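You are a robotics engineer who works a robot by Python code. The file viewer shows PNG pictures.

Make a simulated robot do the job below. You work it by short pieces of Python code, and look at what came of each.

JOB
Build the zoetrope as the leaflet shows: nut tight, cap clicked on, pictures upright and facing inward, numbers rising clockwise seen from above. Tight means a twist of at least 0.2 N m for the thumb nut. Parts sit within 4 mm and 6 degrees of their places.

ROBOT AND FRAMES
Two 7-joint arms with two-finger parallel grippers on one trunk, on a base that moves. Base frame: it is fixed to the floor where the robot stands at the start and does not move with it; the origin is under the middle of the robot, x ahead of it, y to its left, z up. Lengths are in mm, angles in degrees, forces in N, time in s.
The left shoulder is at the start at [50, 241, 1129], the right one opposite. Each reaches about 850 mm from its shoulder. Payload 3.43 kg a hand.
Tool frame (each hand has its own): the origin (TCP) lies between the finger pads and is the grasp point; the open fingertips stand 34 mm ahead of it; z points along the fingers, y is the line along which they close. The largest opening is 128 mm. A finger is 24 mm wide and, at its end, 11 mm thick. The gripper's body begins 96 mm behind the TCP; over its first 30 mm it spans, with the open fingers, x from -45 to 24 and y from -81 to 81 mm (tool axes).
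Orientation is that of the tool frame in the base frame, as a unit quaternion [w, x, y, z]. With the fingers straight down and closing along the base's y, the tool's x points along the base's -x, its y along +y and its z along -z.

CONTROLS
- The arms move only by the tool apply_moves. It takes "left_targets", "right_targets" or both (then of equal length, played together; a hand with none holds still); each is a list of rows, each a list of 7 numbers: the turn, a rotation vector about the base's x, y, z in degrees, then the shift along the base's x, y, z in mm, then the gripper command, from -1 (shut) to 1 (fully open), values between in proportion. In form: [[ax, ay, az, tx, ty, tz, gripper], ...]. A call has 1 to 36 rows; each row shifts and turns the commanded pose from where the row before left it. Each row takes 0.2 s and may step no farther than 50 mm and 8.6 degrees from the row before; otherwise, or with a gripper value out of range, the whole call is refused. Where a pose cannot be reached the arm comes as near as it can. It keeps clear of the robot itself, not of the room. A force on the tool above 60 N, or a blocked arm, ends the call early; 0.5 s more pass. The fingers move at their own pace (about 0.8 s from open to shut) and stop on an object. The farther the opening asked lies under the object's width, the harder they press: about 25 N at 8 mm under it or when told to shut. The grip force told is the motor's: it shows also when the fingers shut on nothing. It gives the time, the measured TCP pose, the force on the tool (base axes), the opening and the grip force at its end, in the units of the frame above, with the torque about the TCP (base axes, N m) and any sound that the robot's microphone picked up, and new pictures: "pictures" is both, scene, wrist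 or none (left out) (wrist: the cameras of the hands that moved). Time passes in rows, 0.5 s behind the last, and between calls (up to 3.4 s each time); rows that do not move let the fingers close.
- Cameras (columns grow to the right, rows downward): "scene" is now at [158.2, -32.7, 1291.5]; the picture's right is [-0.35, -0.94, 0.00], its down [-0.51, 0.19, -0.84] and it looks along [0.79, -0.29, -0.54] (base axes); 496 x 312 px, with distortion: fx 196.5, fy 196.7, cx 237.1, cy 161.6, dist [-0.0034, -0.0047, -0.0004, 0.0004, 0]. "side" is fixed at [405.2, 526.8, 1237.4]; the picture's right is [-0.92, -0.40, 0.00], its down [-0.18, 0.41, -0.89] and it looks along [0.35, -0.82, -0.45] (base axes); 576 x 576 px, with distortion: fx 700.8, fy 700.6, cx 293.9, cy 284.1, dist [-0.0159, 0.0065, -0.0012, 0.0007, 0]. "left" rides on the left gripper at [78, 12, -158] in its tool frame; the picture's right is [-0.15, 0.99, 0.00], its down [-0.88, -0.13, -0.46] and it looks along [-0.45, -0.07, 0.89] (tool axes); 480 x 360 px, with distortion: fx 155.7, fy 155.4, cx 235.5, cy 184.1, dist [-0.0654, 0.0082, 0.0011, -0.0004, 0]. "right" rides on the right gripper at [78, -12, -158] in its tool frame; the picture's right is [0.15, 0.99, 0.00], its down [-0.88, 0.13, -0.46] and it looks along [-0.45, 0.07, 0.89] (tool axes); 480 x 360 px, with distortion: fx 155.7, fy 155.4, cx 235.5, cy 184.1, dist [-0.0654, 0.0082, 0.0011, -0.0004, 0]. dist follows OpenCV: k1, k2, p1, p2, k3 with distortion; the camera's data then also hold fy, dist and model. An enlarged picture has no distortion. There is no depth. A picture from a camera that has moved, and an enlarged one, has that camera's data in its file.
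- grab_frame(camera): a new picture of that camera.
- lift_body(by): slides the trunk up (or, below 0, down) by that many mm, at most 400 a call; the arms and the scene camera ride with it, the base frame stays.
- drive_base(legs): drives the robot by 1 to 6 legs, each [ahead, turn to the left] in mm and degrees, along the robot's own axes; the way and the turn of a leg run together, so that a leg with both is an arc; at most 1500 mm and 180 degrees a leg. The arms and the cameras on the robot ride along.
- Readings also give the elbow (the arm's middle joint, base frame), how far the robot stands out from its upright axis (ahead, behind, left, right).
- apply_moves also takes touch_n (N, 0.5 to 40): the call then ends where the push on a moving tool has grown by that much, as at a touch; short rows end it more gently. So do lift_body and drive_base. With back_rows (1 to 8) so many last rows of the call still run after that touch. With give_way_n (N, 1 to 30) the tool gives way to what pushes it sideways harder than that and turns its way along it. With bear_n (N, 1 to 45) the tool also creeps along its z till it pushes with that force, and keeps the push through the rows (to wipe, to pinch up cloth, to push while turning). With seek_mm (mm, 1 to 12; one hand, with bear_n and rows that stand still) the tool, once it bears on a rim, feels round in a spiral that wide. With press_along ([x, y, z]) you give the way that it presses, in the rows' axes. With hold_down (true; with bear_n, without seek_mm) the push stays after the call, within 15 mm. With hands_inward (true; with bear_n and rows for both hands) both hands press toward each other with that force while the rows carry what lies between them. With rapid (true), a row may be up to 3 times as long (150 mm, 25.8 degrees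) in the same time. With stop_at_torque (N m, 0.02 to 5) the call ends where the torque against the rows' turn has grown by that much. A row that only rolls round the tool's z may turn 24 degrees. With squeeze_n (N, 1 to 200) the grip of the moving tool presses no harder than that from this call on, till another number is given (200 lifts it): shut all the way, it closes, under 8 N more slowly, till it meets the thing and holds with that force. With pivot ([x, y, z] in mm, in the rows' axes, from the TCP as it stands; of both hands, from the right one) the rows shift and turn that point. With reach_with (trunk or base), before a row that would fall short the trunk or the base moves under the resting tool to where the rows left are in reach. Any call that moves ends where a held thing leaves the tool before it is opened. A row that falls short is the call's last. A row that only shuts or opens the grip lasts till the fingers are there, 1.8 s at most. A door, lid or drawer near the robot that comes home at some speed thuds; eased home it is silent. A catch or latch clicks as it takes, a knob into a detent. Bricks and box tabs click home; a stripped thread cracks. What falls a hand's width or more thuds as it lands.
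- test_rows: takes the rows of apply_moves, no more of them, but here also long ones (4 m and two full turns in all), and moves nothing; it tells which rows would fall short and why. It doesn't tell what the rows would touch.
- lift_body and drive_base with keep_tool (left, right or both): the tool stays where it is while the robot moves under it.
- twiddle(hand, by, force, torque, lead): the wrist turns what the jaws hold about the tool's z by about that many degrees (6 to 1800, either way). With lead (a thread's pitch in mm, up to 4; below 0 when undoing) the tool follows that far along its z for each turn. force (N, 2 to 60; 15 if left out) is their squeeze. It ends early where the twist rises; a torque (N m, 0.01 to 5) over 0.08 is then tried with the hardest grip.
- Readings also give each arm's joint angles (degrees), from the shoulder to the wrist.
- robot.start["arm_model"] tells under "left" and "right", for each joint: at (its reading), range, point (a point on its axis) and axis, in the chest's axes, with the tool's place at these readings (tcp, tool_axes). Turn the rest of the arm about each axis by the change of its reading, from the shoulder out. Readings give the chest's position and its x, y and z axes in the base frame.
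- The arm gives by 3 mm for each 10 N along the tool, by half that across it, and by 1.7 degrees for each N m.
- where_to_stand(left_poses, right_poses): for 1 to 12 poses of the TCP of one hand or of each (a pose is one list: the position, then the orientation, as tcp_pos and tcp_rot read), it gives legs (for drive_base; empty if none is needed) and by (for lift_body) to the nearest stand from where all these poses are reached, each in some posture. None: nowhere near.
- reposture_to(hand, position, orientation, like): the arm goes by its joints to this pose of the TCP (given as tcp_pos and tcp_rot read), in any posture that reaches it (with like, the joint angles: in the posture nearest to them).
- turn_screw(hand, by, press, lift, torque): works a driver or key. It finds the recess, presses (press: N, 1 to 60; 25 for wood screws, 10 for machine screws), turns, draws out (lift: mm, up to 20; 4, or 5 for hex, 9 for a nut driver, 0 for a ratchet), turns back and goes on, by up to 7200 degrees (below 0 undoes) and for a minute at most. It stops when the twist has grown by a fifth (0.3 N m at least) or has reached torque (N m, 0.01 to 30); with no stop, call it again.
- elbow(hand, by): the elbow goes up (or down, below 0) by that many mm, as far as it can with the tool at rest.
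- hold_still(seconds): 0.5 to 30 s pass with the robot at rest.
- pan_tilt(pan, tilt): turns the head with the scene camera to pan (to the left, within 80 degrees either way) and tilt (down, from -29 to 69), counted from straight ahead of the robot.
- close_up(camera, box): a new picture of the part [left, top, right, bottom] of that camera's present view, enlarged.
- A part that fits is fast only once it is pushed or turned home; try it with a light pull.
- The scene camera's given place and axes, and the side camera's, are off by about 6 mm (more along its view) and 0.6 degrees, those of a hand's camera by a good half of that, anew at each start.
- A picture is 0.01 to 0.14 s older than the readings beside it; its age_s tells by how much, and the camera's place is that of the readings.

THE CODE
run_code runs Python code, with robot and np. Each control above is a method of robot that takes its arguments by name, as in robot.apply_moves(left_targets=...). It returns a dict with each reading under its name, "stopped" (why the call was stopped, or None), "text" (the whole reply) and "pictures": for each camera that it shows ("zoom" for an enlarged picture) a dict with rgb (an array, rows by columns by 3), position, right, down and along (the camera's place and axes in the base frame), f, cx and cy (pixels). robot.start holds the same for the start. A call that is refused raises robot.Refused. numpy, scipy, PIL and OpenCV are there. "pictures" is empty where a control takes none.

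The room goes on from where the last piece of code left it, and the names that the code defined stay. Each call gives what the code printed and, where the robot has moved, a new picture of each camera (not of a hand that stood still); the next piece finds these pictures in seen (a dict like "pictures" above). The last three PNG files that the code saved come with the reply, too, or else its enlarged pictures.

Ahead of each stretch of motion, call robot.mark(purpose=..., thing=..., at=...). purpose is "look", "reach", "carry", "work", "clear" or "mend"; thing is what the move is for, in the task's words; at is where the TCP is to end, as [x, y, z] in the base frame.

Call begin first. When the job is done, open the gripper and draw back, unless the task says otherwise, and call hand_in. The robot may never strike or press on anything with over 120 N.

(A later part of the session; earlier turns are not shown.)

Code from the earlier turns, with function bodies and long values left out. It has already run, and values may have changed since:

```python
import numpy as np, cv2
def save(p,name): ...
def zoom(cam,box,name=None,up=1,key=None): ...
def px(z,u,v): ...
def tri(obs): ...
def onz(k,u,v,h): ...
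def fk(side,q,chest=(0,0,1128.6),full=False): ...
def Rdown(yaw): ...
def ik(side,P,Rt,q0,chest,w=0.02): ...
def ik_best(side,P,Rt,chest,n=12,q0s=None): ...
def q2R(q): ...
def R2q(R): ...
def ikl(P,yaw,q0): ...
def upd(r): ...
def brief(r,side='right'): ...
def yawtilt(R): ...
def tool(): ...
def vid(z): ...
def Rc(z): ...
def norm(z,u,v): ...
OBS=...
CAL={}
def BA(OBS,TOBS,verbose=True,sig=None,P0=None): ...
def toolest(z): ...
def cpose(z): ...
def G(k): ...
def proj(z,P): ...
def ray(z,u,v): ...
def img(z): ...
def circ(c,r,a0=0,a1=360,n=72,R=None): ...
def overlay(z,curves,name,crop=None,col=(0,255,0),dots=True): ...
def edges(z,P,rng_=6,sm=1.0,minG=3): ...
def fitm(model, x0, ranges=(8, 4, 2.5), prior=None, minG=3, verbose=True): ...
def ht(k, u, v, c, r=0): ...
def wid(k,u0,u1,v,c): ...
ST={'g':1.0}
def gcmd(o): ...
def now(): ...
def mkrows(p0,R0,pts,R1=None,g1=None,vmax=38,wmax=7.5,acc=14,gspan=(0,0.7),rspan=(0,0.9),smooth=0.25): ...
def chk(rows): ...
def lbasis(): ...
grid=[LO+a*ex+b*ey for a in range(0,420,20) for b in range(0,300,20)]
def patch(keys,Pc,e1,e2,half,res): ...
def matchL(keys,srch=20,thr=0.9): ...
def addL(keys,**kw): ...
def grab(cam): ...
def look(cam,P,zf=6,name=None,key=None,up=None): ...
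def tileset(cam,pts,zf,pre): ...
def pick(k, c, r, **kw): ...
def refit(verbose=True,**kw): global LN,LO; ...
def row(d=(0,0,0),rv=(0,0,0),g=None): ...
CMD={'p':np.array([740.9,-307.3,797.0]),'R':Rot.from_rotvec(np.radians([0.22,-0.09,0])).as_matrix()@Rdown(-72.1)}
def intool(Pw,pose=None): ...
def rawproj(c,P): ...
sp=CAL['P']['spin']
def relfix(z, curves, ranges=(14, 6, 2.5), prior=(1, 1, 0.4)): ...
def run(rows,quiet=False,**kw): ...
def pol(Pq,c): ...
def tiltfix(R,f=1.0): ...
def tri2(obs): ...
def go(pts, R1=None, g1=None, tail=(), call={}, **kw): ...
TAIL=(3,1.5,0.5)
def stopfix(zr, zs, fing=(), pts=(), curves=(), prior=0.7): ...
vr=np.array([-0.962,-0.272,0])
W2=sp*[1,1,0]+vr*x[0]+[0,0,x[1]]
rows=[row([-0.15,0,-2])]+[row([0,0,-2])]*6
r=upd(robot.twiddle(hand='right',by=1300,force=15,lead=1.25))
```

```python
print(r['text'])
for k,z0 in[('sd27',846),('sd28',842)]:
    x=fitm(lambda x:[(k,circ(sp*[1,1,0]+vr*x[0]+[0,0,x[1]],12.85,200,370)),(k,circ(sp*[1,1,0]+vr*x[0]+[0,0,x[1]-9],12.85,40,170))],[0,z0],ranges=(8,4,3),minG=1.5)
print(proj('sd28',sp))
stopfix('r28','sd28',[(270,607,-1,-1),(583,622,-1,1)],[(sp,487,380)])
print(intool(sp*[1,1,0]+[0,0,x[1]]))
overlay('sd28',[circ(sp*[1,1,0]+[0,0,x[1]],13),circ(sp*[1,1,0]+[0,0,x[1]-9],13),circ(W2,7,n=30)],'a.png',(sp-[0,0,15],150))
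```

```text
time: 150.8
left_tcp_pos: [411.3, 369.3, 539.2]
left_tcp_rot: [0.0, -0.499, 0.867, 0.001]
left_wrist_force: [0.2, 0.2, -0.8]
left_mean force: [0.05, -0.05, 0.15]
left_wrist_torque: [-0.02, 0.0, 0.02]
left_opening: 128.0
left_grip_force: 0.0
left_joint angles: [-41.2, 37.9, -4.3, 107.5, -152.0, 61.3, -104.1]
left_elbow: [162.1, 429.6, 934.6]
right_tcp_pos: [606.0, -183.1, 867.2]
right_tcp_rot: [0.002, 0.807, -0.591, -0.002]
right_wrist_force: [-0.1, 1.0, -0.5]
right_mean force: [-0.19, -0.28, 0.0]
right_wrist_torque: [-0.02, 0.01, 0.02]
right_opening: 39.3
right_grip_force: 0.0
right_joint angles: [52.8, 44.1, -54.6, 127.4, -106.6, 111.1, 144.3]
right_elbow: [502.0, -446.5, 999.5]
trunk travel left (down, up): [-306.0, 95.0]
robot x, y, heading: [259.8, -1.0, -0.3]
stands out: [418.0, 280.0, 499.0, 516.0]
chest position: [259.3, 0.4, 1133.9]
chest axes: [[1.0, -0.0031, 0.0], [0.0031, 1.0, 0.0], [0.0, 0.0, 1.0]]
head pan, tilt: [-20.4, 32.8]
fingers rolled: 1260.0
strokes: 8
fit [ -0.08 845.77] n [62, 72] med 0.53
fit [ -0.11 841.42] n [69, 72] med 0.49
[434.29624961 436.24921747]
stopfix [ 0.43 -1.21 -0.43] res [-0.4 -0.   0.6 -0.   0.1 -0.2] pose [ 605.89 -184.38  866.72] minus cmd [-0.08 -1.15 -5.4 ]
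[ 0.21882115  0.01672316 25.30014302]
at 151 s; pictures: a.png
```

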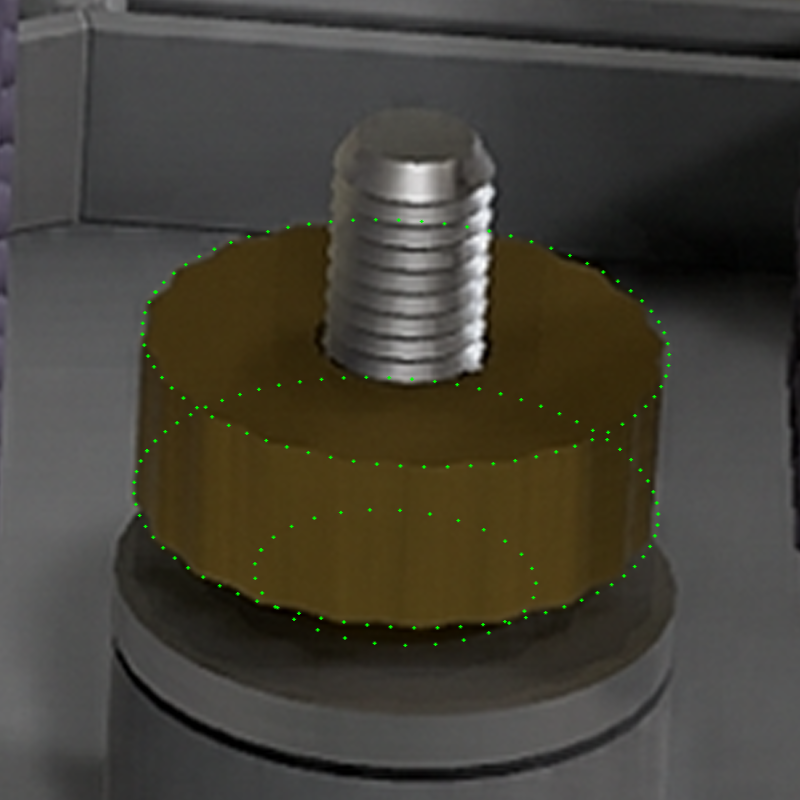

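```python
robot.mark(purpose='work',thing='thumb nut: tighten',at=[605.8,-184.6,866])
r=upd(robot.twiddle(hand='right',by=540,force=15,lead=1.25,torque=0.3));brief(r)
ST['p'],ST['R']=now();print(ST['p'],yawtilt(ST['R']))
look('right',sp,6,'a.png','r29');look('side',sp+[0,0,0],6,'b.png','sd29');look('side',sp+[0,0,-40],3,'c.png','sd29w')
k='sd29';x=fitm(lambda x:[(k,circ(sp*[1,1,0]+vr*x[0]+[0,0,x[1]],12.85,200,370)),(k,circ(sp*[1,1,0]+vr*x[0]+[0,0,x[1]-9],12.85,40,170))],[0,841],ranges=(8,4,3),minG=1.5)
```

```text
t 195.9 stop the twist at the wrist rose to the torque asked for pos [606.1, -183.8, 867.7] yaw/tilt (-169.9, [-0.44, -0.27]) F [0.2, 0.2, -0.4] T [-0.03, 0.0, -0.01] open 39.5 grip 0.0 q [57.3, 45.8, -59.9, 127.2, -104.6, 107.6, 62.9]
   > fingers rolled: 448.0
   > strokes: 5
   > stopped: the twist at the wrist rose to the torque asked for
[ 605.79108447 -184.11727704  867.57681987] (-169.88, [-0.44, -0.33])
fit [ -0.33 840.72] n [16, 5] med 0.65
at 196 s; pictures: scene, right, side, a.png, b.png, c.png
```

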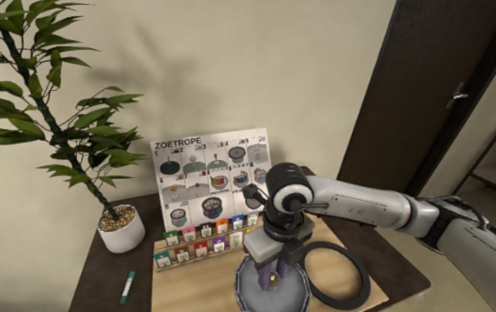

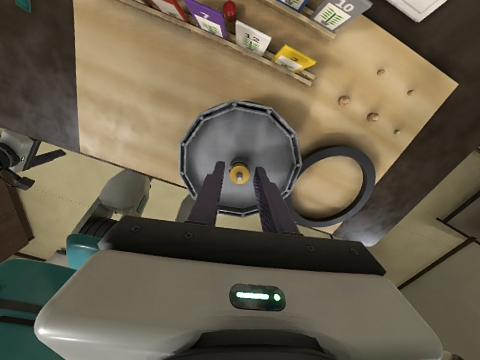

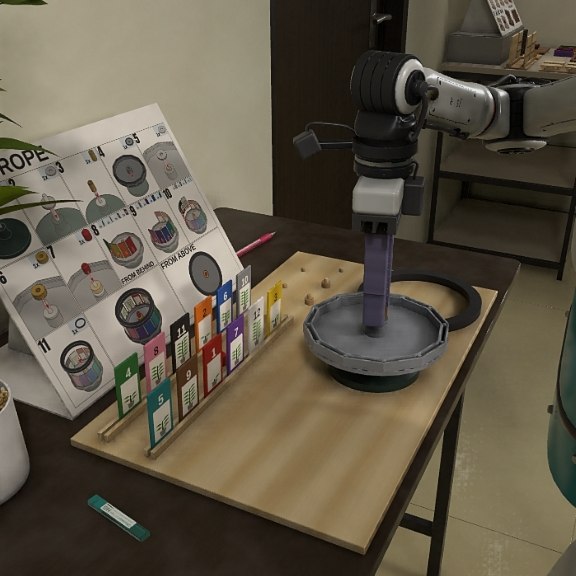

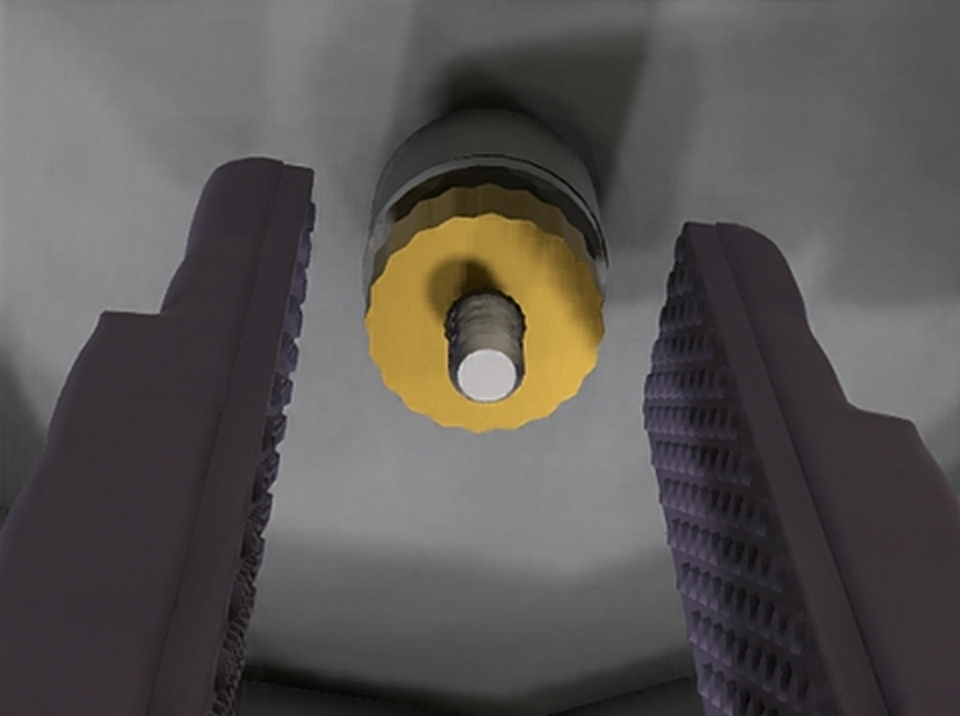

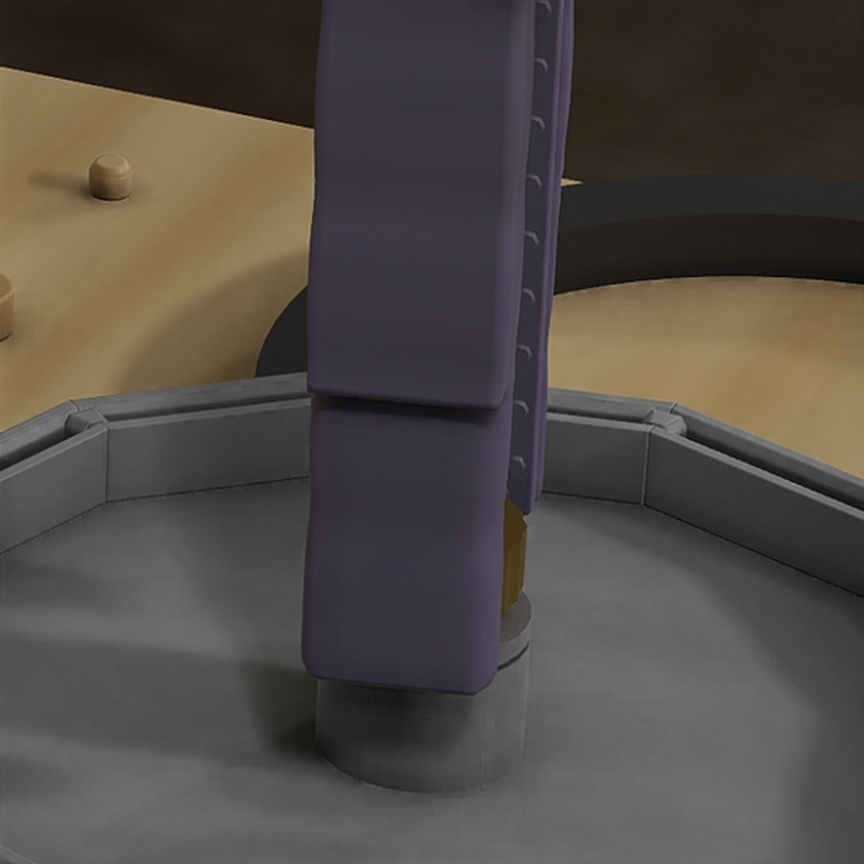

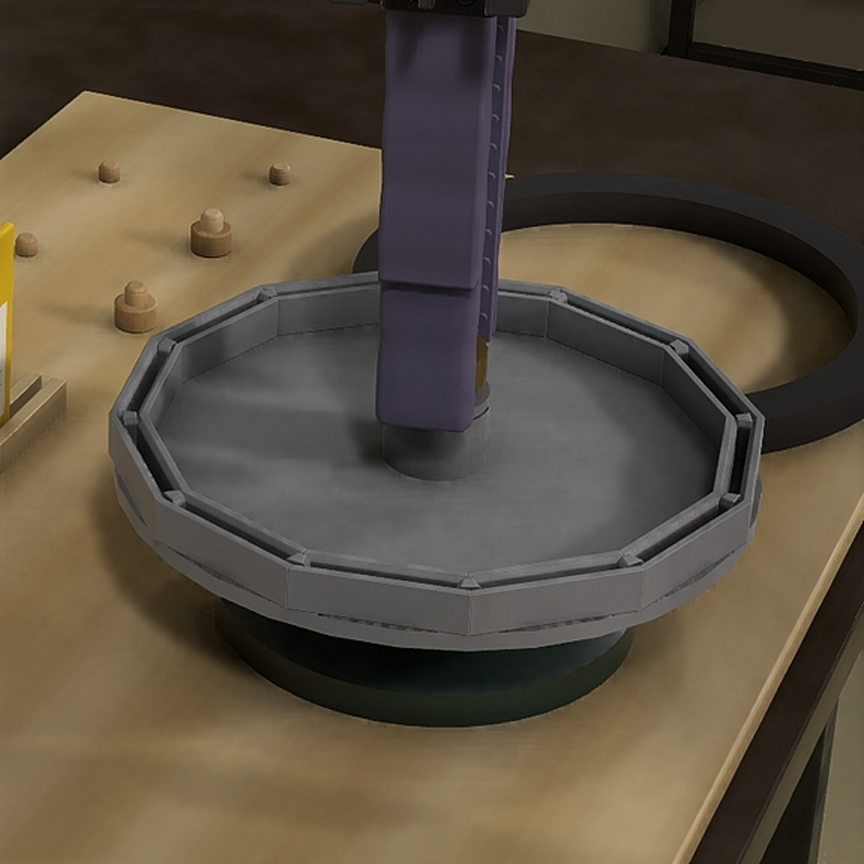

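```python
CMD['p']=ST['p'].copy();CMD['R']=ST['R'];ST['g']=gcmd(39.5)
look('right',[780,-114,770],5,'a.png','r29c')
print(tri([('r2_c',495,298),('r3_cap',552,306)]),tri([('r1_c',648,124),('r3_cap',552,306)]))
# cards: top corners from side and hand pictures
for n,ob in dict(c1tl=[('sd_cap',295,337),('r5_cap',857,33)],c1tr=[('sd_cap',455,205),('r5_cap',682,219)],c7tl=[('sd_cap',508,152),('r5_cap',612,285)],c7tr=[('sd_cap',652,35),('r5_cap',470,437)],c11tl=[('sd_cap',5,140),('r5_cap',940,320)],c11tr=[('sd_cap',163,21),('r5_cap',778,465)]).items(): print(n,tri(ob))
look('side',[780,-114,770],6,'b.png','sd29c');look('scene',[780,-114,770],6,'c.png','sc29c')
```

```text
(array([ 780.2, -113.5,  778.8]), [0.9, 0.9]) (array([ 783.2, -110.4,  773.6]), [0.4, 0.4])
c1tl (array([755. , -31.6, 834. ]), [0.4, 0.4])
c1tr (array([752.9, -67.1, 834.6]), [0.2, 0.2])
c7tl (array([752.6, -81.5, 834.2]), [0.5, 0.5])
c7tr (array([ 750.6, -116.6,  834.7]), [0.2, 0.2])
c11tl (array([813.6, -58.5, 834.1]), [0.2, 0.2])
c11tr (array([811.2, -93.3, 834.9]), [0.1, 0.1])
at 196 s; pictures: a.png, b.png, c.png
```

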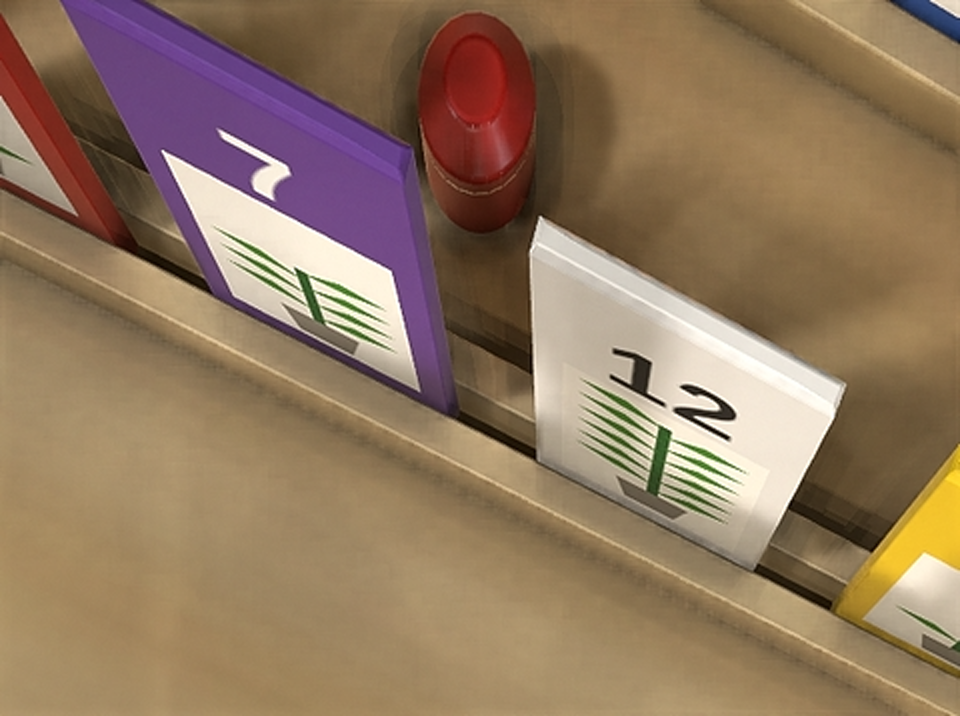

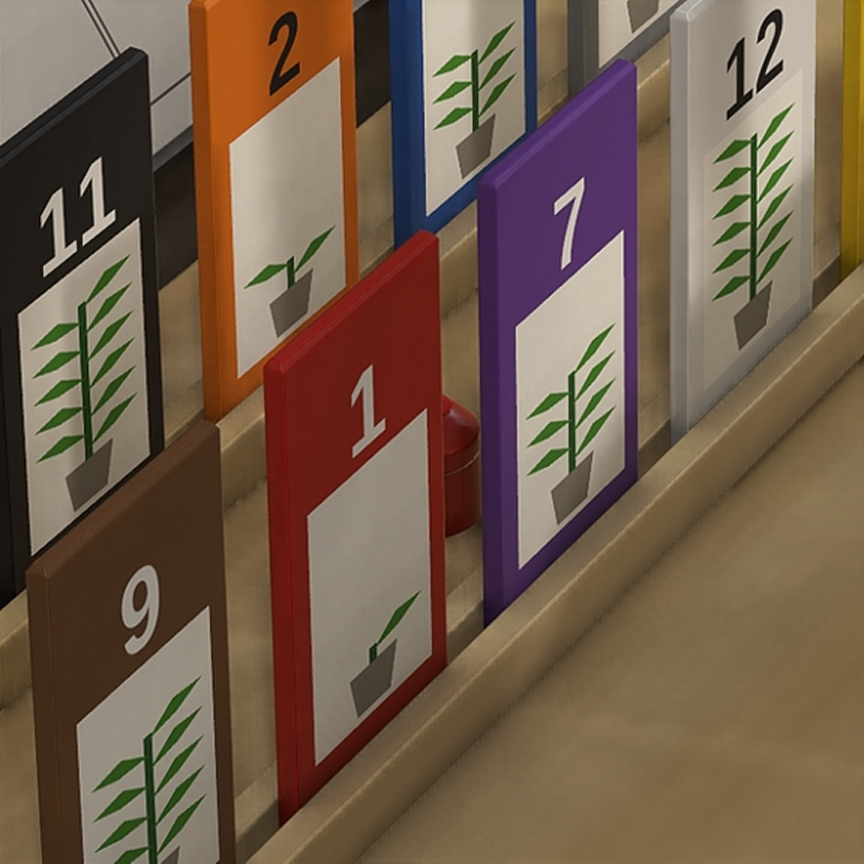

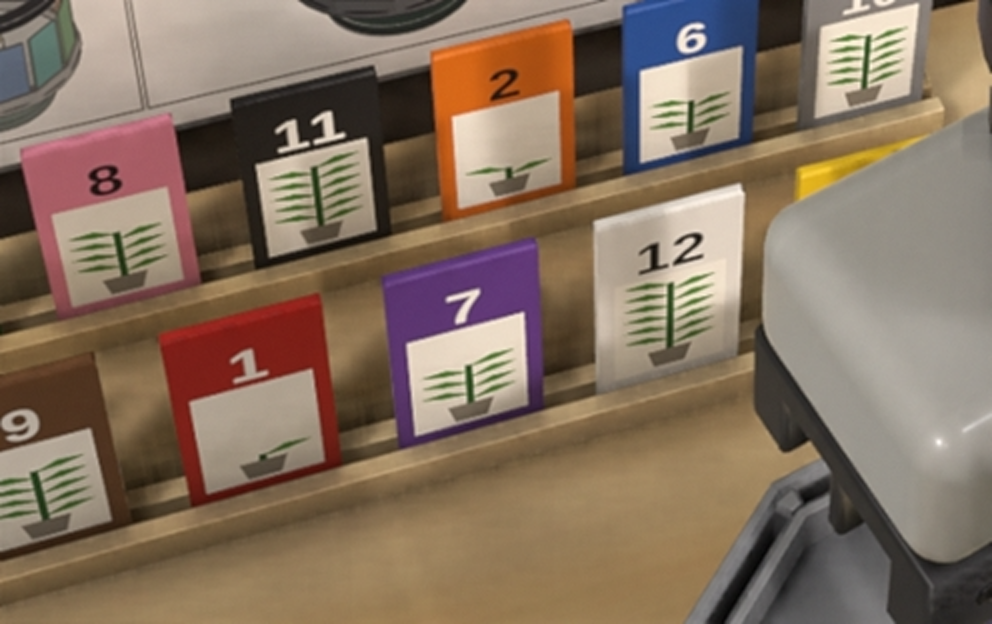

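```python
c=tri([('r29c',474,78),('r3_cap',552,306),('r2_c',497,297)]);print(c);cap=c[0]
print('cap bottom',ht('sd29c',452,537,cap,8),'shoulder',ht('sd29c',452,458,cap,8))
robot.mark(purpose='clear',thing='thumb nut',at=[606,-184,900])
robot.mark(purpose='reach',thing='red cap',at=[float(cap[0]),float(cap[1]),797])
p=CMD['p']
rows=mkrows(p,CMD['R'],[p+[0,0,50],[cap[0]-15,cap[1]-6,905],[cap[0],cap[1],885],[cap[0],cap[1],825]],Rdown(-183.7),gcmd(30),acc=9,smooth=0.2,rspan=(0.15,0.6),gspan=(0.25,0.6));chk(rows)
r=go([p+[0,0,50],[cap[0]-15,cap[1]-6,905],[cap[0],cap[1],885],[cap[0],cap[1],820]],Rdown(-183.7),gcmd(30),acc=9,smooth=0.2,rspan=(0.15,0.6),gspan=(0.25,0.6),tail=TAIL)
look('right',cap,6,'a.png','r30');look('side',cap+[0,0,20],6,'b.png','sd30');look('side',sp,6,'c.png','sd30b')
```

```text
(array([ 781.3, -112.1,  776.8]), [0.3, 0.8, 1.0])
cap bottom 759.6 shoulder 772.4
test 13 every row is in reach
t 199.4 stop None pos [781.2, -111.1, 819.2] yaw/tilt (176.68, [-0.0, -0.11]) F [-0.2, -0.6, -0.1] T [-0.02, 0.01, -0.01] open 30.2 grip 0.1 q [74.2, 22.7, -80.3, 78.6, -105.1, 90.5, 57.8]
   > right joints allow a turn about the tool's z of: [130.0, -230.0]
   est [ 781.12 -111.55  817.91] (176.63, [-0.03, -0.2]) minus cmd [-0.18  0.55 -2.09] [-0.2   0.03  0.33]
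at 199 s; pictures: scene, right, side, a.png, b.png, c.png
```

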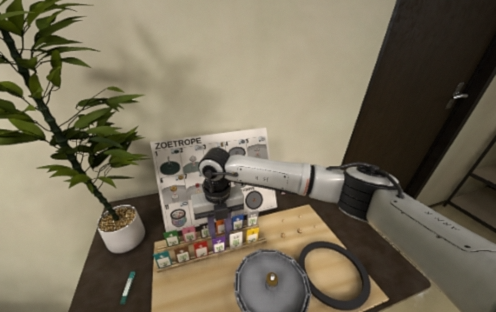

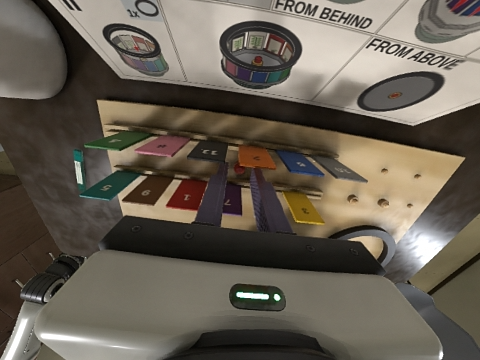

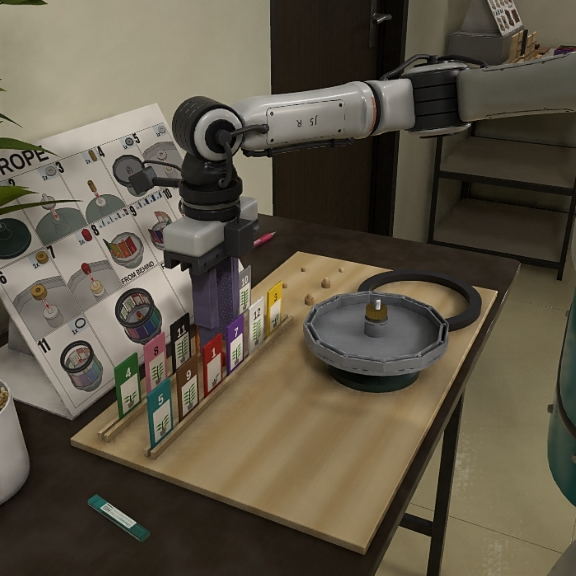

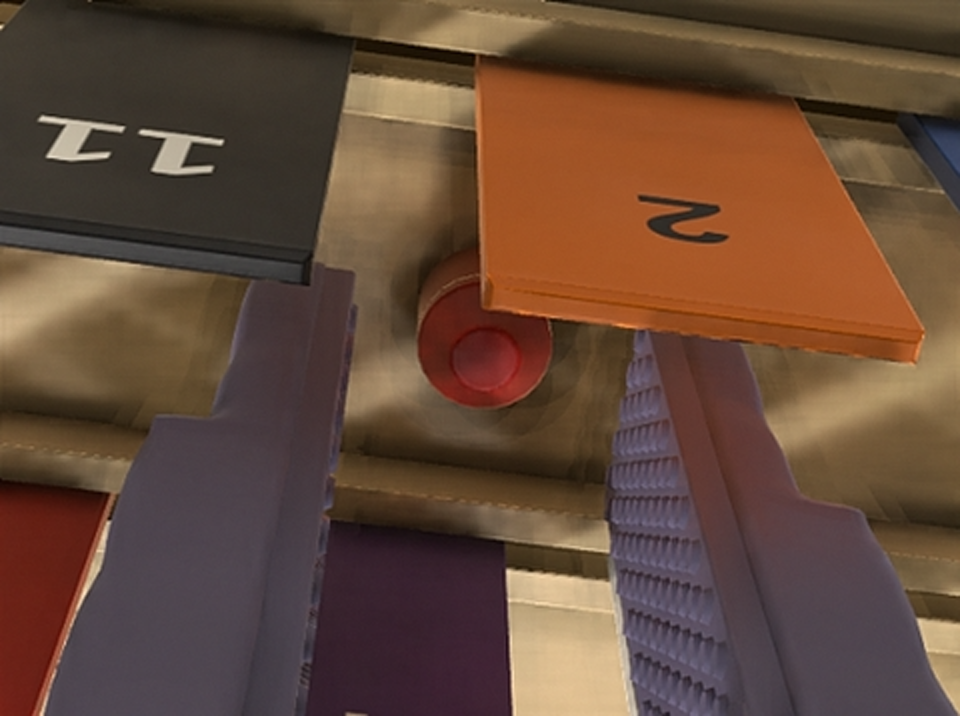

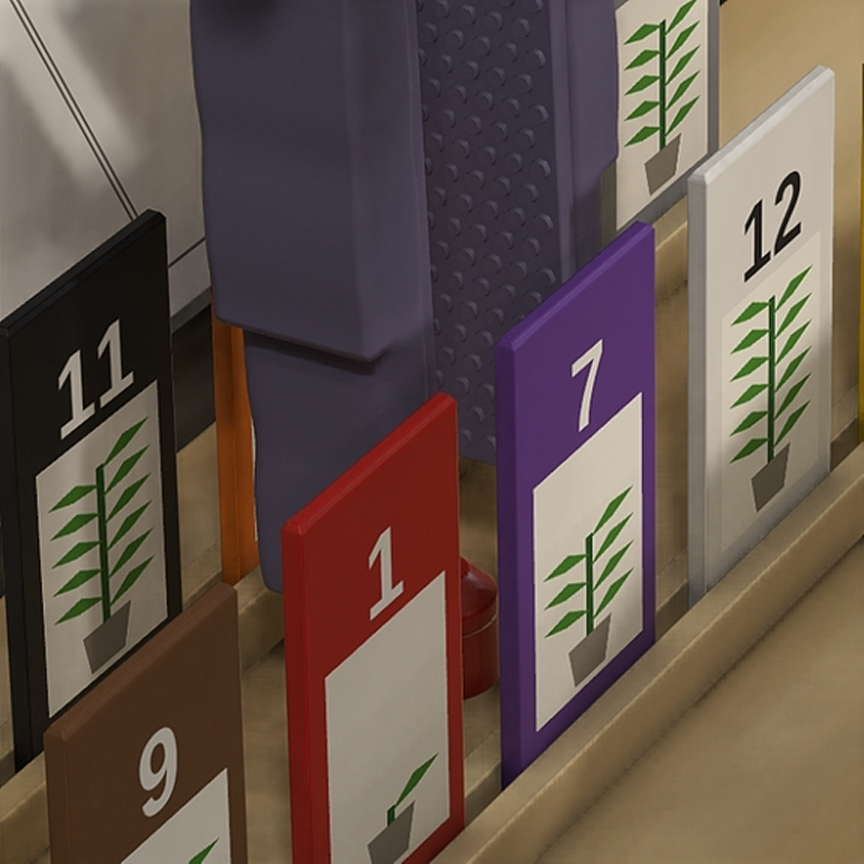

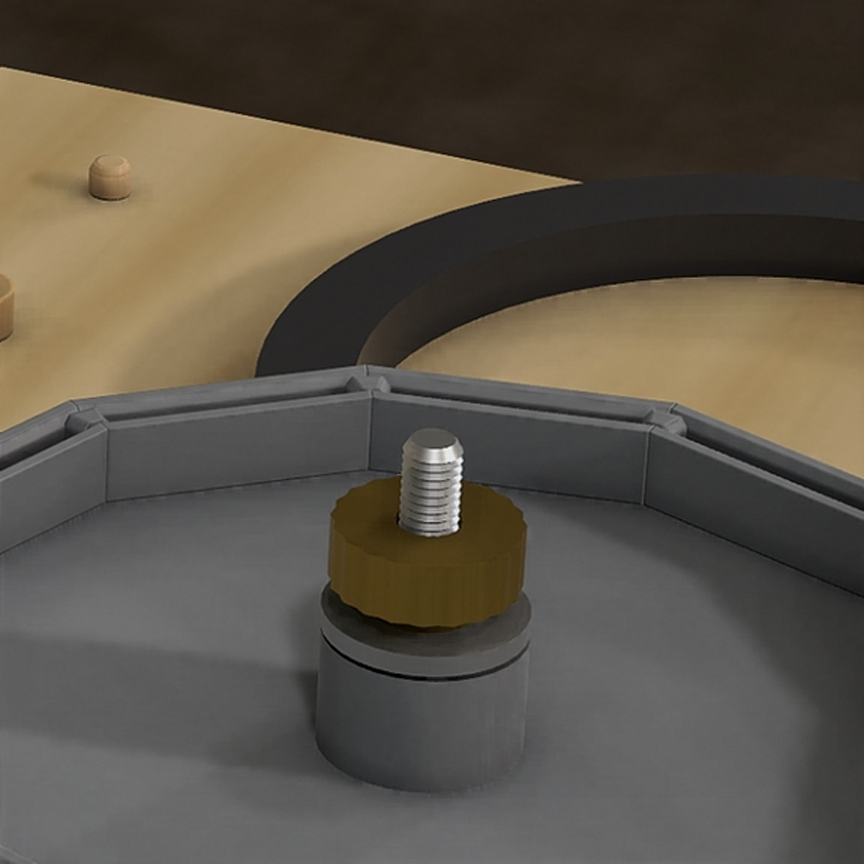

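```python
k='sd30b';x=fitm(lambda x:[(k,circ(sp*[1,1,0]+vr*x[0]+[0,0,x[1]],12.85,200,370)),(k,circ(sp*[1,1,0]+vr*x[0]+[0,0,x[1]-9],12.85,40,170))],[0,840.5],ranges=(8,4,3),minG=1.5)
R30T=tileset('right',grid,5,'r30L');print(len(R30T),addL(R30T,srch=15,thr=0.88))
OBS['cap']=[('r3_cap',552,306),('r30',485,358)]
look('right',CAL['P']['p2'],6,None,'r30p');look('right',[785,20,830],3,'b.png','r30cl');look('right',[780,-190,830],3,'c.png','r30cr')
refit(sig=dict(tp=0.7,cp=0.5))
ST['p'],ST['R']=CAL['T'][199.4];sp=CAL['P']['spin']
c=onz('r30',485,358,777);d=c-ST['p'];print(c,d)
rows=[row([d[0]*0.7,d[1]*0.7,-4]),row([d[0]*0.3,d[1]*0.3,796.2-ST['p'][2]+12]),row([0,0,-6]),row([0,0,-2]),row(g=-1)]
r=run(rows)
look('right',cap,6,'a.png','r31')
```

```text
fit [ -0.13 840.65] n [65, 72] med 0.53
16 19
rms 0.73 n 316 tool res [-0.6 -1.  -1.4  1.2 -0.3 -0.  -0.5 -1.1 -0.3 -0.6  0.3 -0.3  0.6  0.2 -1.2 -0.3 -0.5 -0.2 -0.6  0.1  0.2  0.7  0.1  0.2 -2.   0.6  0.1  0.2 -1.6 -0.  -0.4
  0.  -0.   0.5 -0.9 -0.3 -0.7 -0.3 -0.3 -0.3 -0.1  0.5 -0.5 -0.3  0.1 -0.4 -0.6 -0.1]
mount d [-0.11 -0.41 -0.13  0.58 -3.79  2.03] Mt [  79.11  -15.16 -156.69] finger [-0.03 -0.13 -0.04] Gt [  78.44  -11.41 -158.71]
stop 0.0 vs tcp [-0.01 -0.1  -0.04 -0.27 -0.2   0.4 ] vs cam [-0.06  0.04 -0.04] [ 0.2  -0.17 -0.27]
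stop 10.1 vs tcp [-0.09 -0.02 -0.01 -0.35  0.06 -0.24] vs cam [-0.02  0.03 -0.04] [ 0.27 -0.18  0.69]
stop 12.1 vs tcp [ 0.02  0.07 -0.06  0.43 -0.03 -0.39] vs cam [ 0.01 -0.06 -0.  ] [-0.57  0.1   0.23]
stop 14.0 vs tcp [-0.01  0.08  0.15  0.67 -0.4   0.16] vs cam [-0.06 -0.01 -0.  ] [ 0.16 -0.28 -0.09]
stop 18.5 vs tcp [ 0.08 -0.06 -0.06 -0.51 -0.44  0.69] vs cam [-0.04  0.03  0.06] [-0.01 -0.08 -0.36]
stop 22.4 vs tcp [ 0.12 -0.07 -0.03  0.1   0.24  0.74] vs cam [ 0.02  0.01 -0.01] [ 0.03  0.66 -0.06]
stop 26.5 vs tcp [ 0.08 -0.07  0.03 -1.1   0.31 -0.5 ] vs cam [ 0.01 -0.05  0.03] [ 0.6  -0.18 -1.01]
stop 30.0 vs tcp [-0.03 -0.08  0.   -0.15  0.19  0.18] vs cam [-0.02  0.02  0.03] [-0.22 -0.35  0.16]
stop 31.8 vs tcp [-0.01  0.02  0.02 -0.49  1.03  0.02] vs cam [ 0.04 -0.01 -0.03] [ 0.13  0.2  -0.06]
stop 199.4 vs tcp [-0.13 -0.   -0.06  0.2  -0.59 -1.  ] vs cam [-0.01 -0.04  0.01] [0.18 0.15 0.78]
side [ 0.45 -0.24 -0.16 -3.29  1.86 -1.03]
('scene', 0.0) [ 0.46 -0.37 -0.61  0.56  3.36 -4.7 ]
w1 [ 742.2 -306.1  770.4] [0.4 1.1 0.3 1.5 1.9]
w2 [ 739.3 -365.9  770.7] [0.6 1.4 0.5 0.7 0.7 0.2]
nut [ 778.4 -418.2  772.8] [0.3 0.3 1.1]
p1 [ 795.6 -338.6  765.1] [1.3 2.5 0.2 2.  1.6]
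p2 [ 792.5 -403.5  765.3] [0.6 3.  1.1 0.6 0.3]
p3 [ 736.6 -425.6  765.4] [0.9 3.2 0.5 2.4 0.4]
spin [ 605.7 -184.6  853.3] [0.7 0.7 0.3 0.4 0.3 0.5]
hub [649.5   0.6 781.1] [0.5 0.6 0.4 0.1]
lfc [ 866.  -354.8  754.4] [0.2 1.8 0.3 0. ]
lfdot [ 891.6 -270.3  793.7] [1.3 0.4 0.3 0.7]
shub [ 605.8 -184.5  799.3] [0.3 0.4 0.4]
cap [ 781.9 -112.1  776.4] [0.1 0.1]
plane [-0.8657  0.0394  0.499 ] 74 86 0.12
[ 782.12588251 -112.10394695  777.        ] [  0.72754585  -0.41007784 -41.20478723]
t 201.4 stop None pos [781.8, -113.6, 796.6] yaw/tilt (176.68, [-0.0, -0.11]) F [0.1, -0.4, 0.1] T [0.01, -0.01, 0.0] open 14.7 grip 25.0 q [72.3, 22.4, -81.2, 77.3, -106.4, 88.2, 57.1]
   > right joints allow a turn about the tool's z of: [120.0, -230.0]
   est [ 781.23 -113.29  796.63] (176.63, [0.04, -0.09]) minus cmd [-0.8  -0.78 -1.36] [-0.09 -0.04  0.33]
at 201 s; pictures: scene, right, side, b.png, c.png, a.png
```

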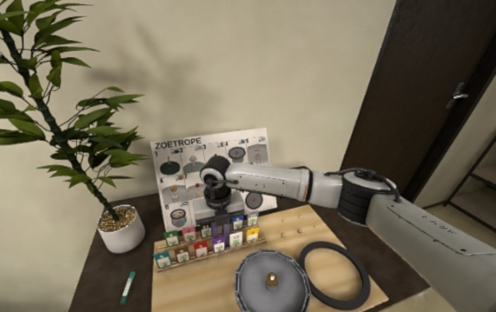

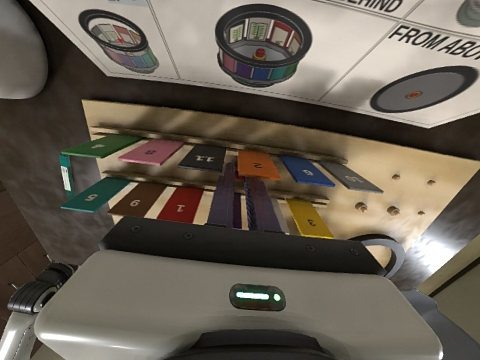

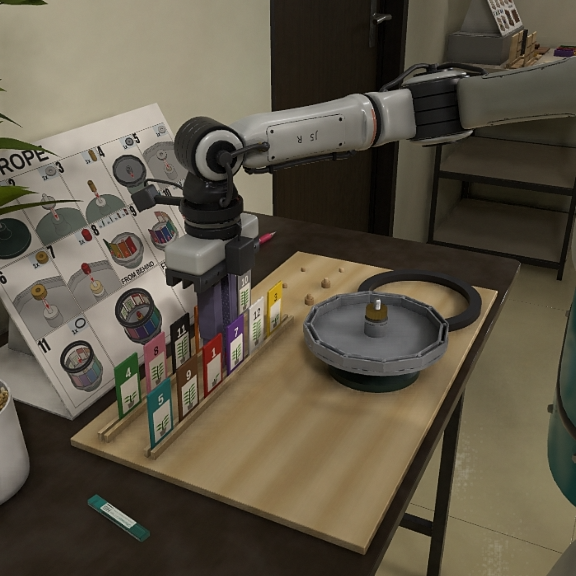

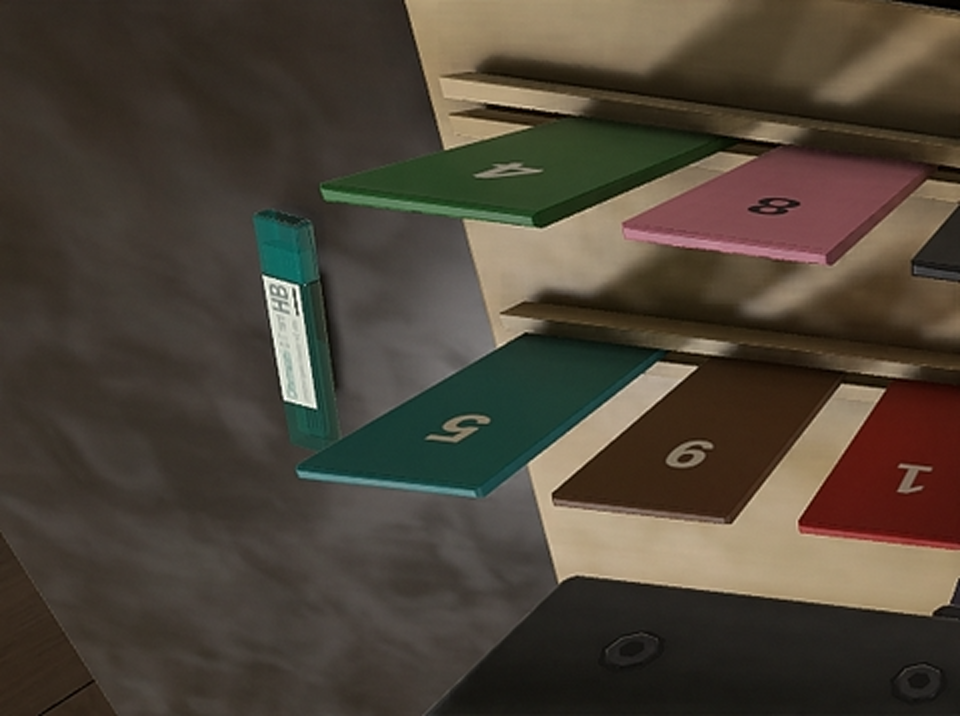

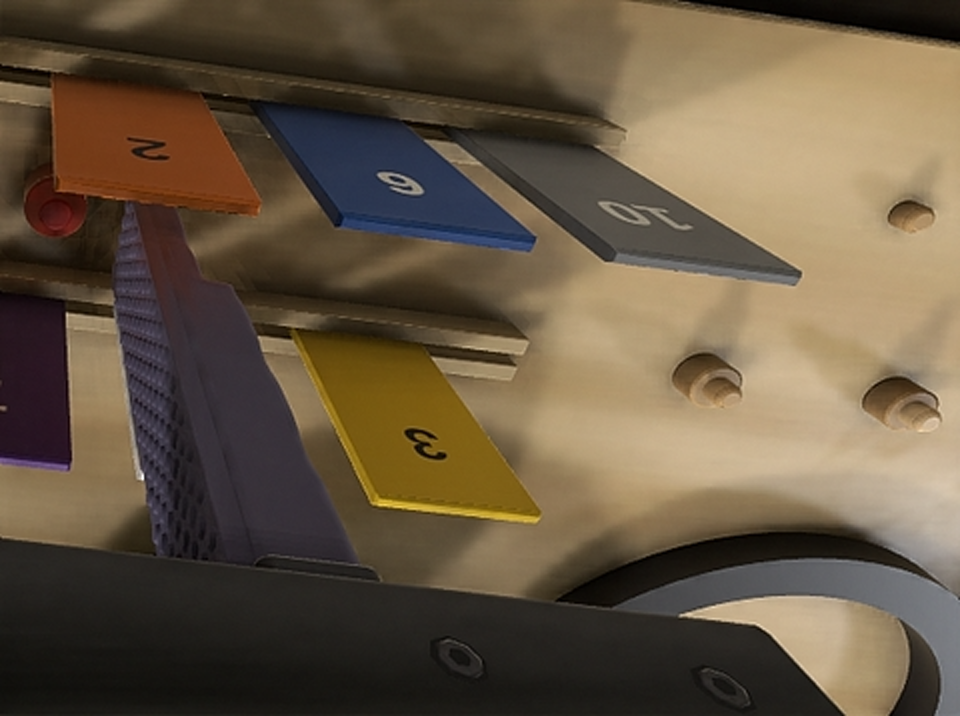

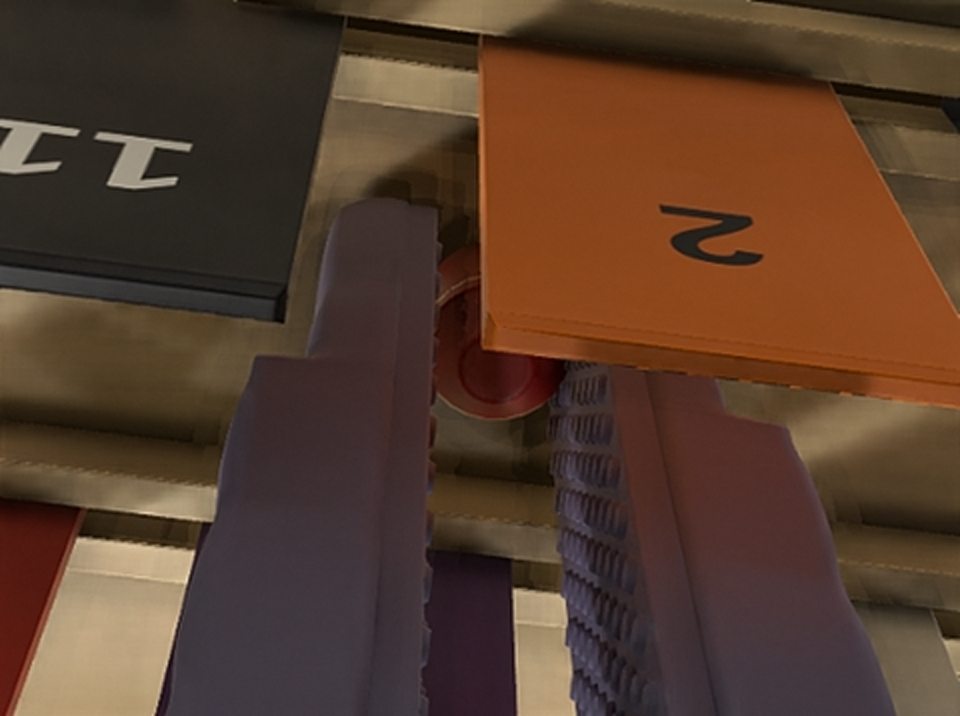

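```python
held=intool(onz('r31',498,372,776.8));print(held);held[1]=0
CMD['p']=(ST['p']+CMD['p']+[0,0,-1.5])/2;CMD['R']=ST['R']
tgt=sp+[0,0,18+4]-Rdown(-254)@held
robot.mark(purpose='carry',thing='red cap, onto the spindle',at=[float(tgt[0]),float(tgt[1]),880])
p=CMD['p']
r=go([p+[0,0,120],[tgt[0],tgt[1],920],tgt],Rdown(-254),acc=8,tail=TAIL,rspan=(0.35,0.9),smooth=0.2)
look('right',sp,6,'a.png','r32');look('side',sp+[0,0,0],6,'b.png','sd32')
```

```text
[-0.37164419  0.17446609 19.83184335]
t 206.7 stop None pos [606.1, -184.3, 894.2] yaw/tilt (105.94, [0.07, 0.09]) F [-0.7, -0.2, 0.2] T [0.0, 0.02, -0.02] open 14.6 grip 25.2 q [76.2, 50.4, -75.8, 128.2, -94.8, 98.0, 150.1]
   > right joints allow a turn about the tool's z of: [20.0, -320.0]
   est [ 605.51 -184.46  894.48] (105.93, [0.0, 0.03]) minus cmd [-0.25  0.47 -0.68] [ 0.03 -0.   -0.07]
at 207 s; pictures: scene, right, side, a.png, b.png
```

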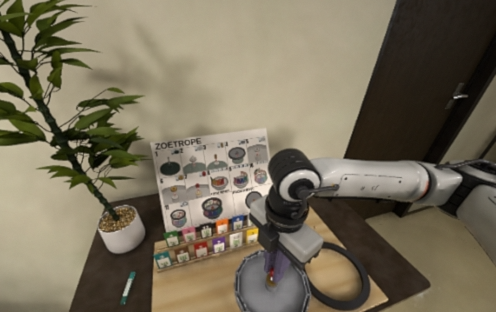

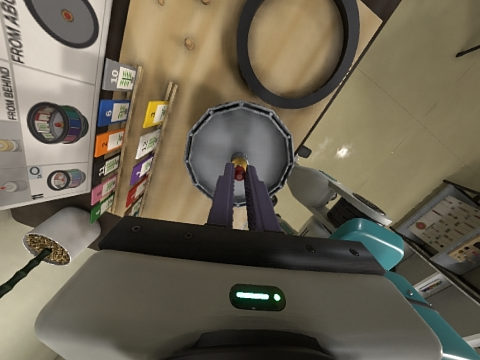

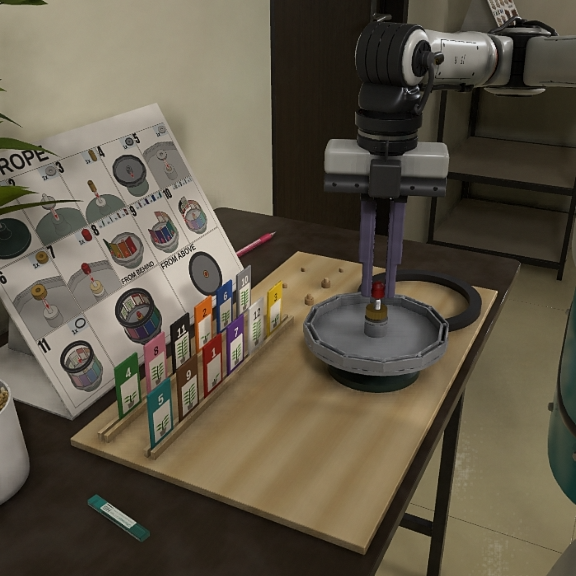

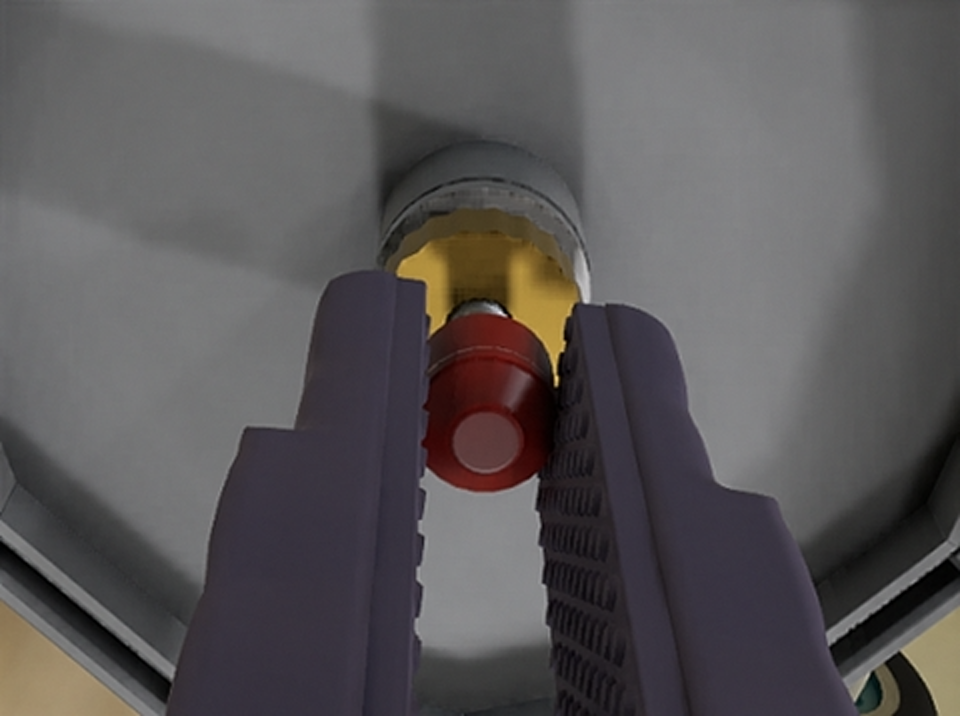

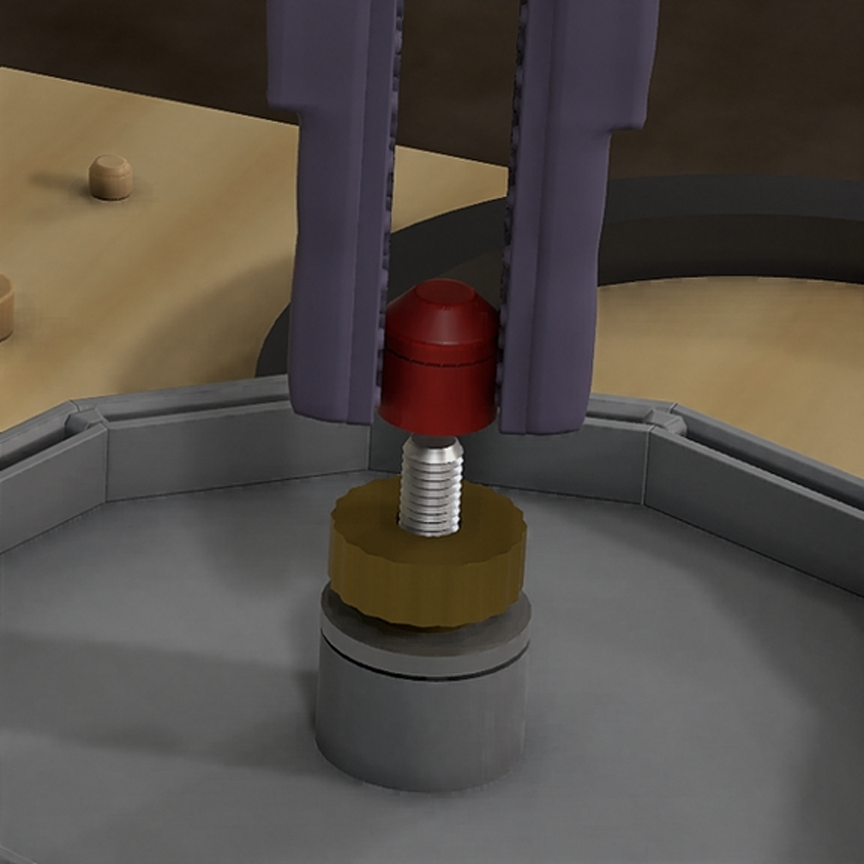

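```python
k='sd32';x=fitm(lambda x:[(k,circ(sp*[1,1,0]+vr*x[0]+[0,0,x[1]],12.85,200,370)),(k,circ(sp*[1,1,0]+vr*x[0]+[0,0,x[1]-9],12.85,40,170))],[0,840.8],ranges=(8,4,3),minG=1.5)
NT=sp*[1,1,0]+vr*x[0]+[0,0,x[1]]
stopfix('r32','sd32',[(376,424,-1,-1),(499,434,-1,1)],curves=[circ(NT,12.85,235,335),circ(NT,4.35,245,330,20)])
x=fitm(lambda x:[(k,circ(x[:3],x[3])) for k in['r32','sd32']],np.r_[tri2([('r32',488,441),('sd32',446,292)]),3.8],ranges=(4,2),minG=1.5)[:3]
print(intool(x),sp-x)
cs=[circ(x,3.8,n=24),circ(x-[0,0,18],8,n=36),circ(sp,3,n=24),circ(NT,12.85),circ(NT,4.35,n=24)]
overlay('r32',cs,'a.png',(sp,170));overlay('sd32',cs,'b.png',(sp,200))
```

```text
fit [ -0.16 840.88] n [64, 72] med 0.71
stopfix [ 0.2  -0.73 -0.51] res [-2.5  0.6  0.1 -0.8] pose [ 605.71 -185.19  893.97] minus cmd [-0.05 -0.26 -1.19]
fit [ 605.56 -185.37  874.35    3.76] n [49, 54] med 0.43
[ 0.13483472  0.201042   19.62614885] [  0.09895194   0.79636083 -21.01455527]
at 207 s; pictures: a.png, b.png
```

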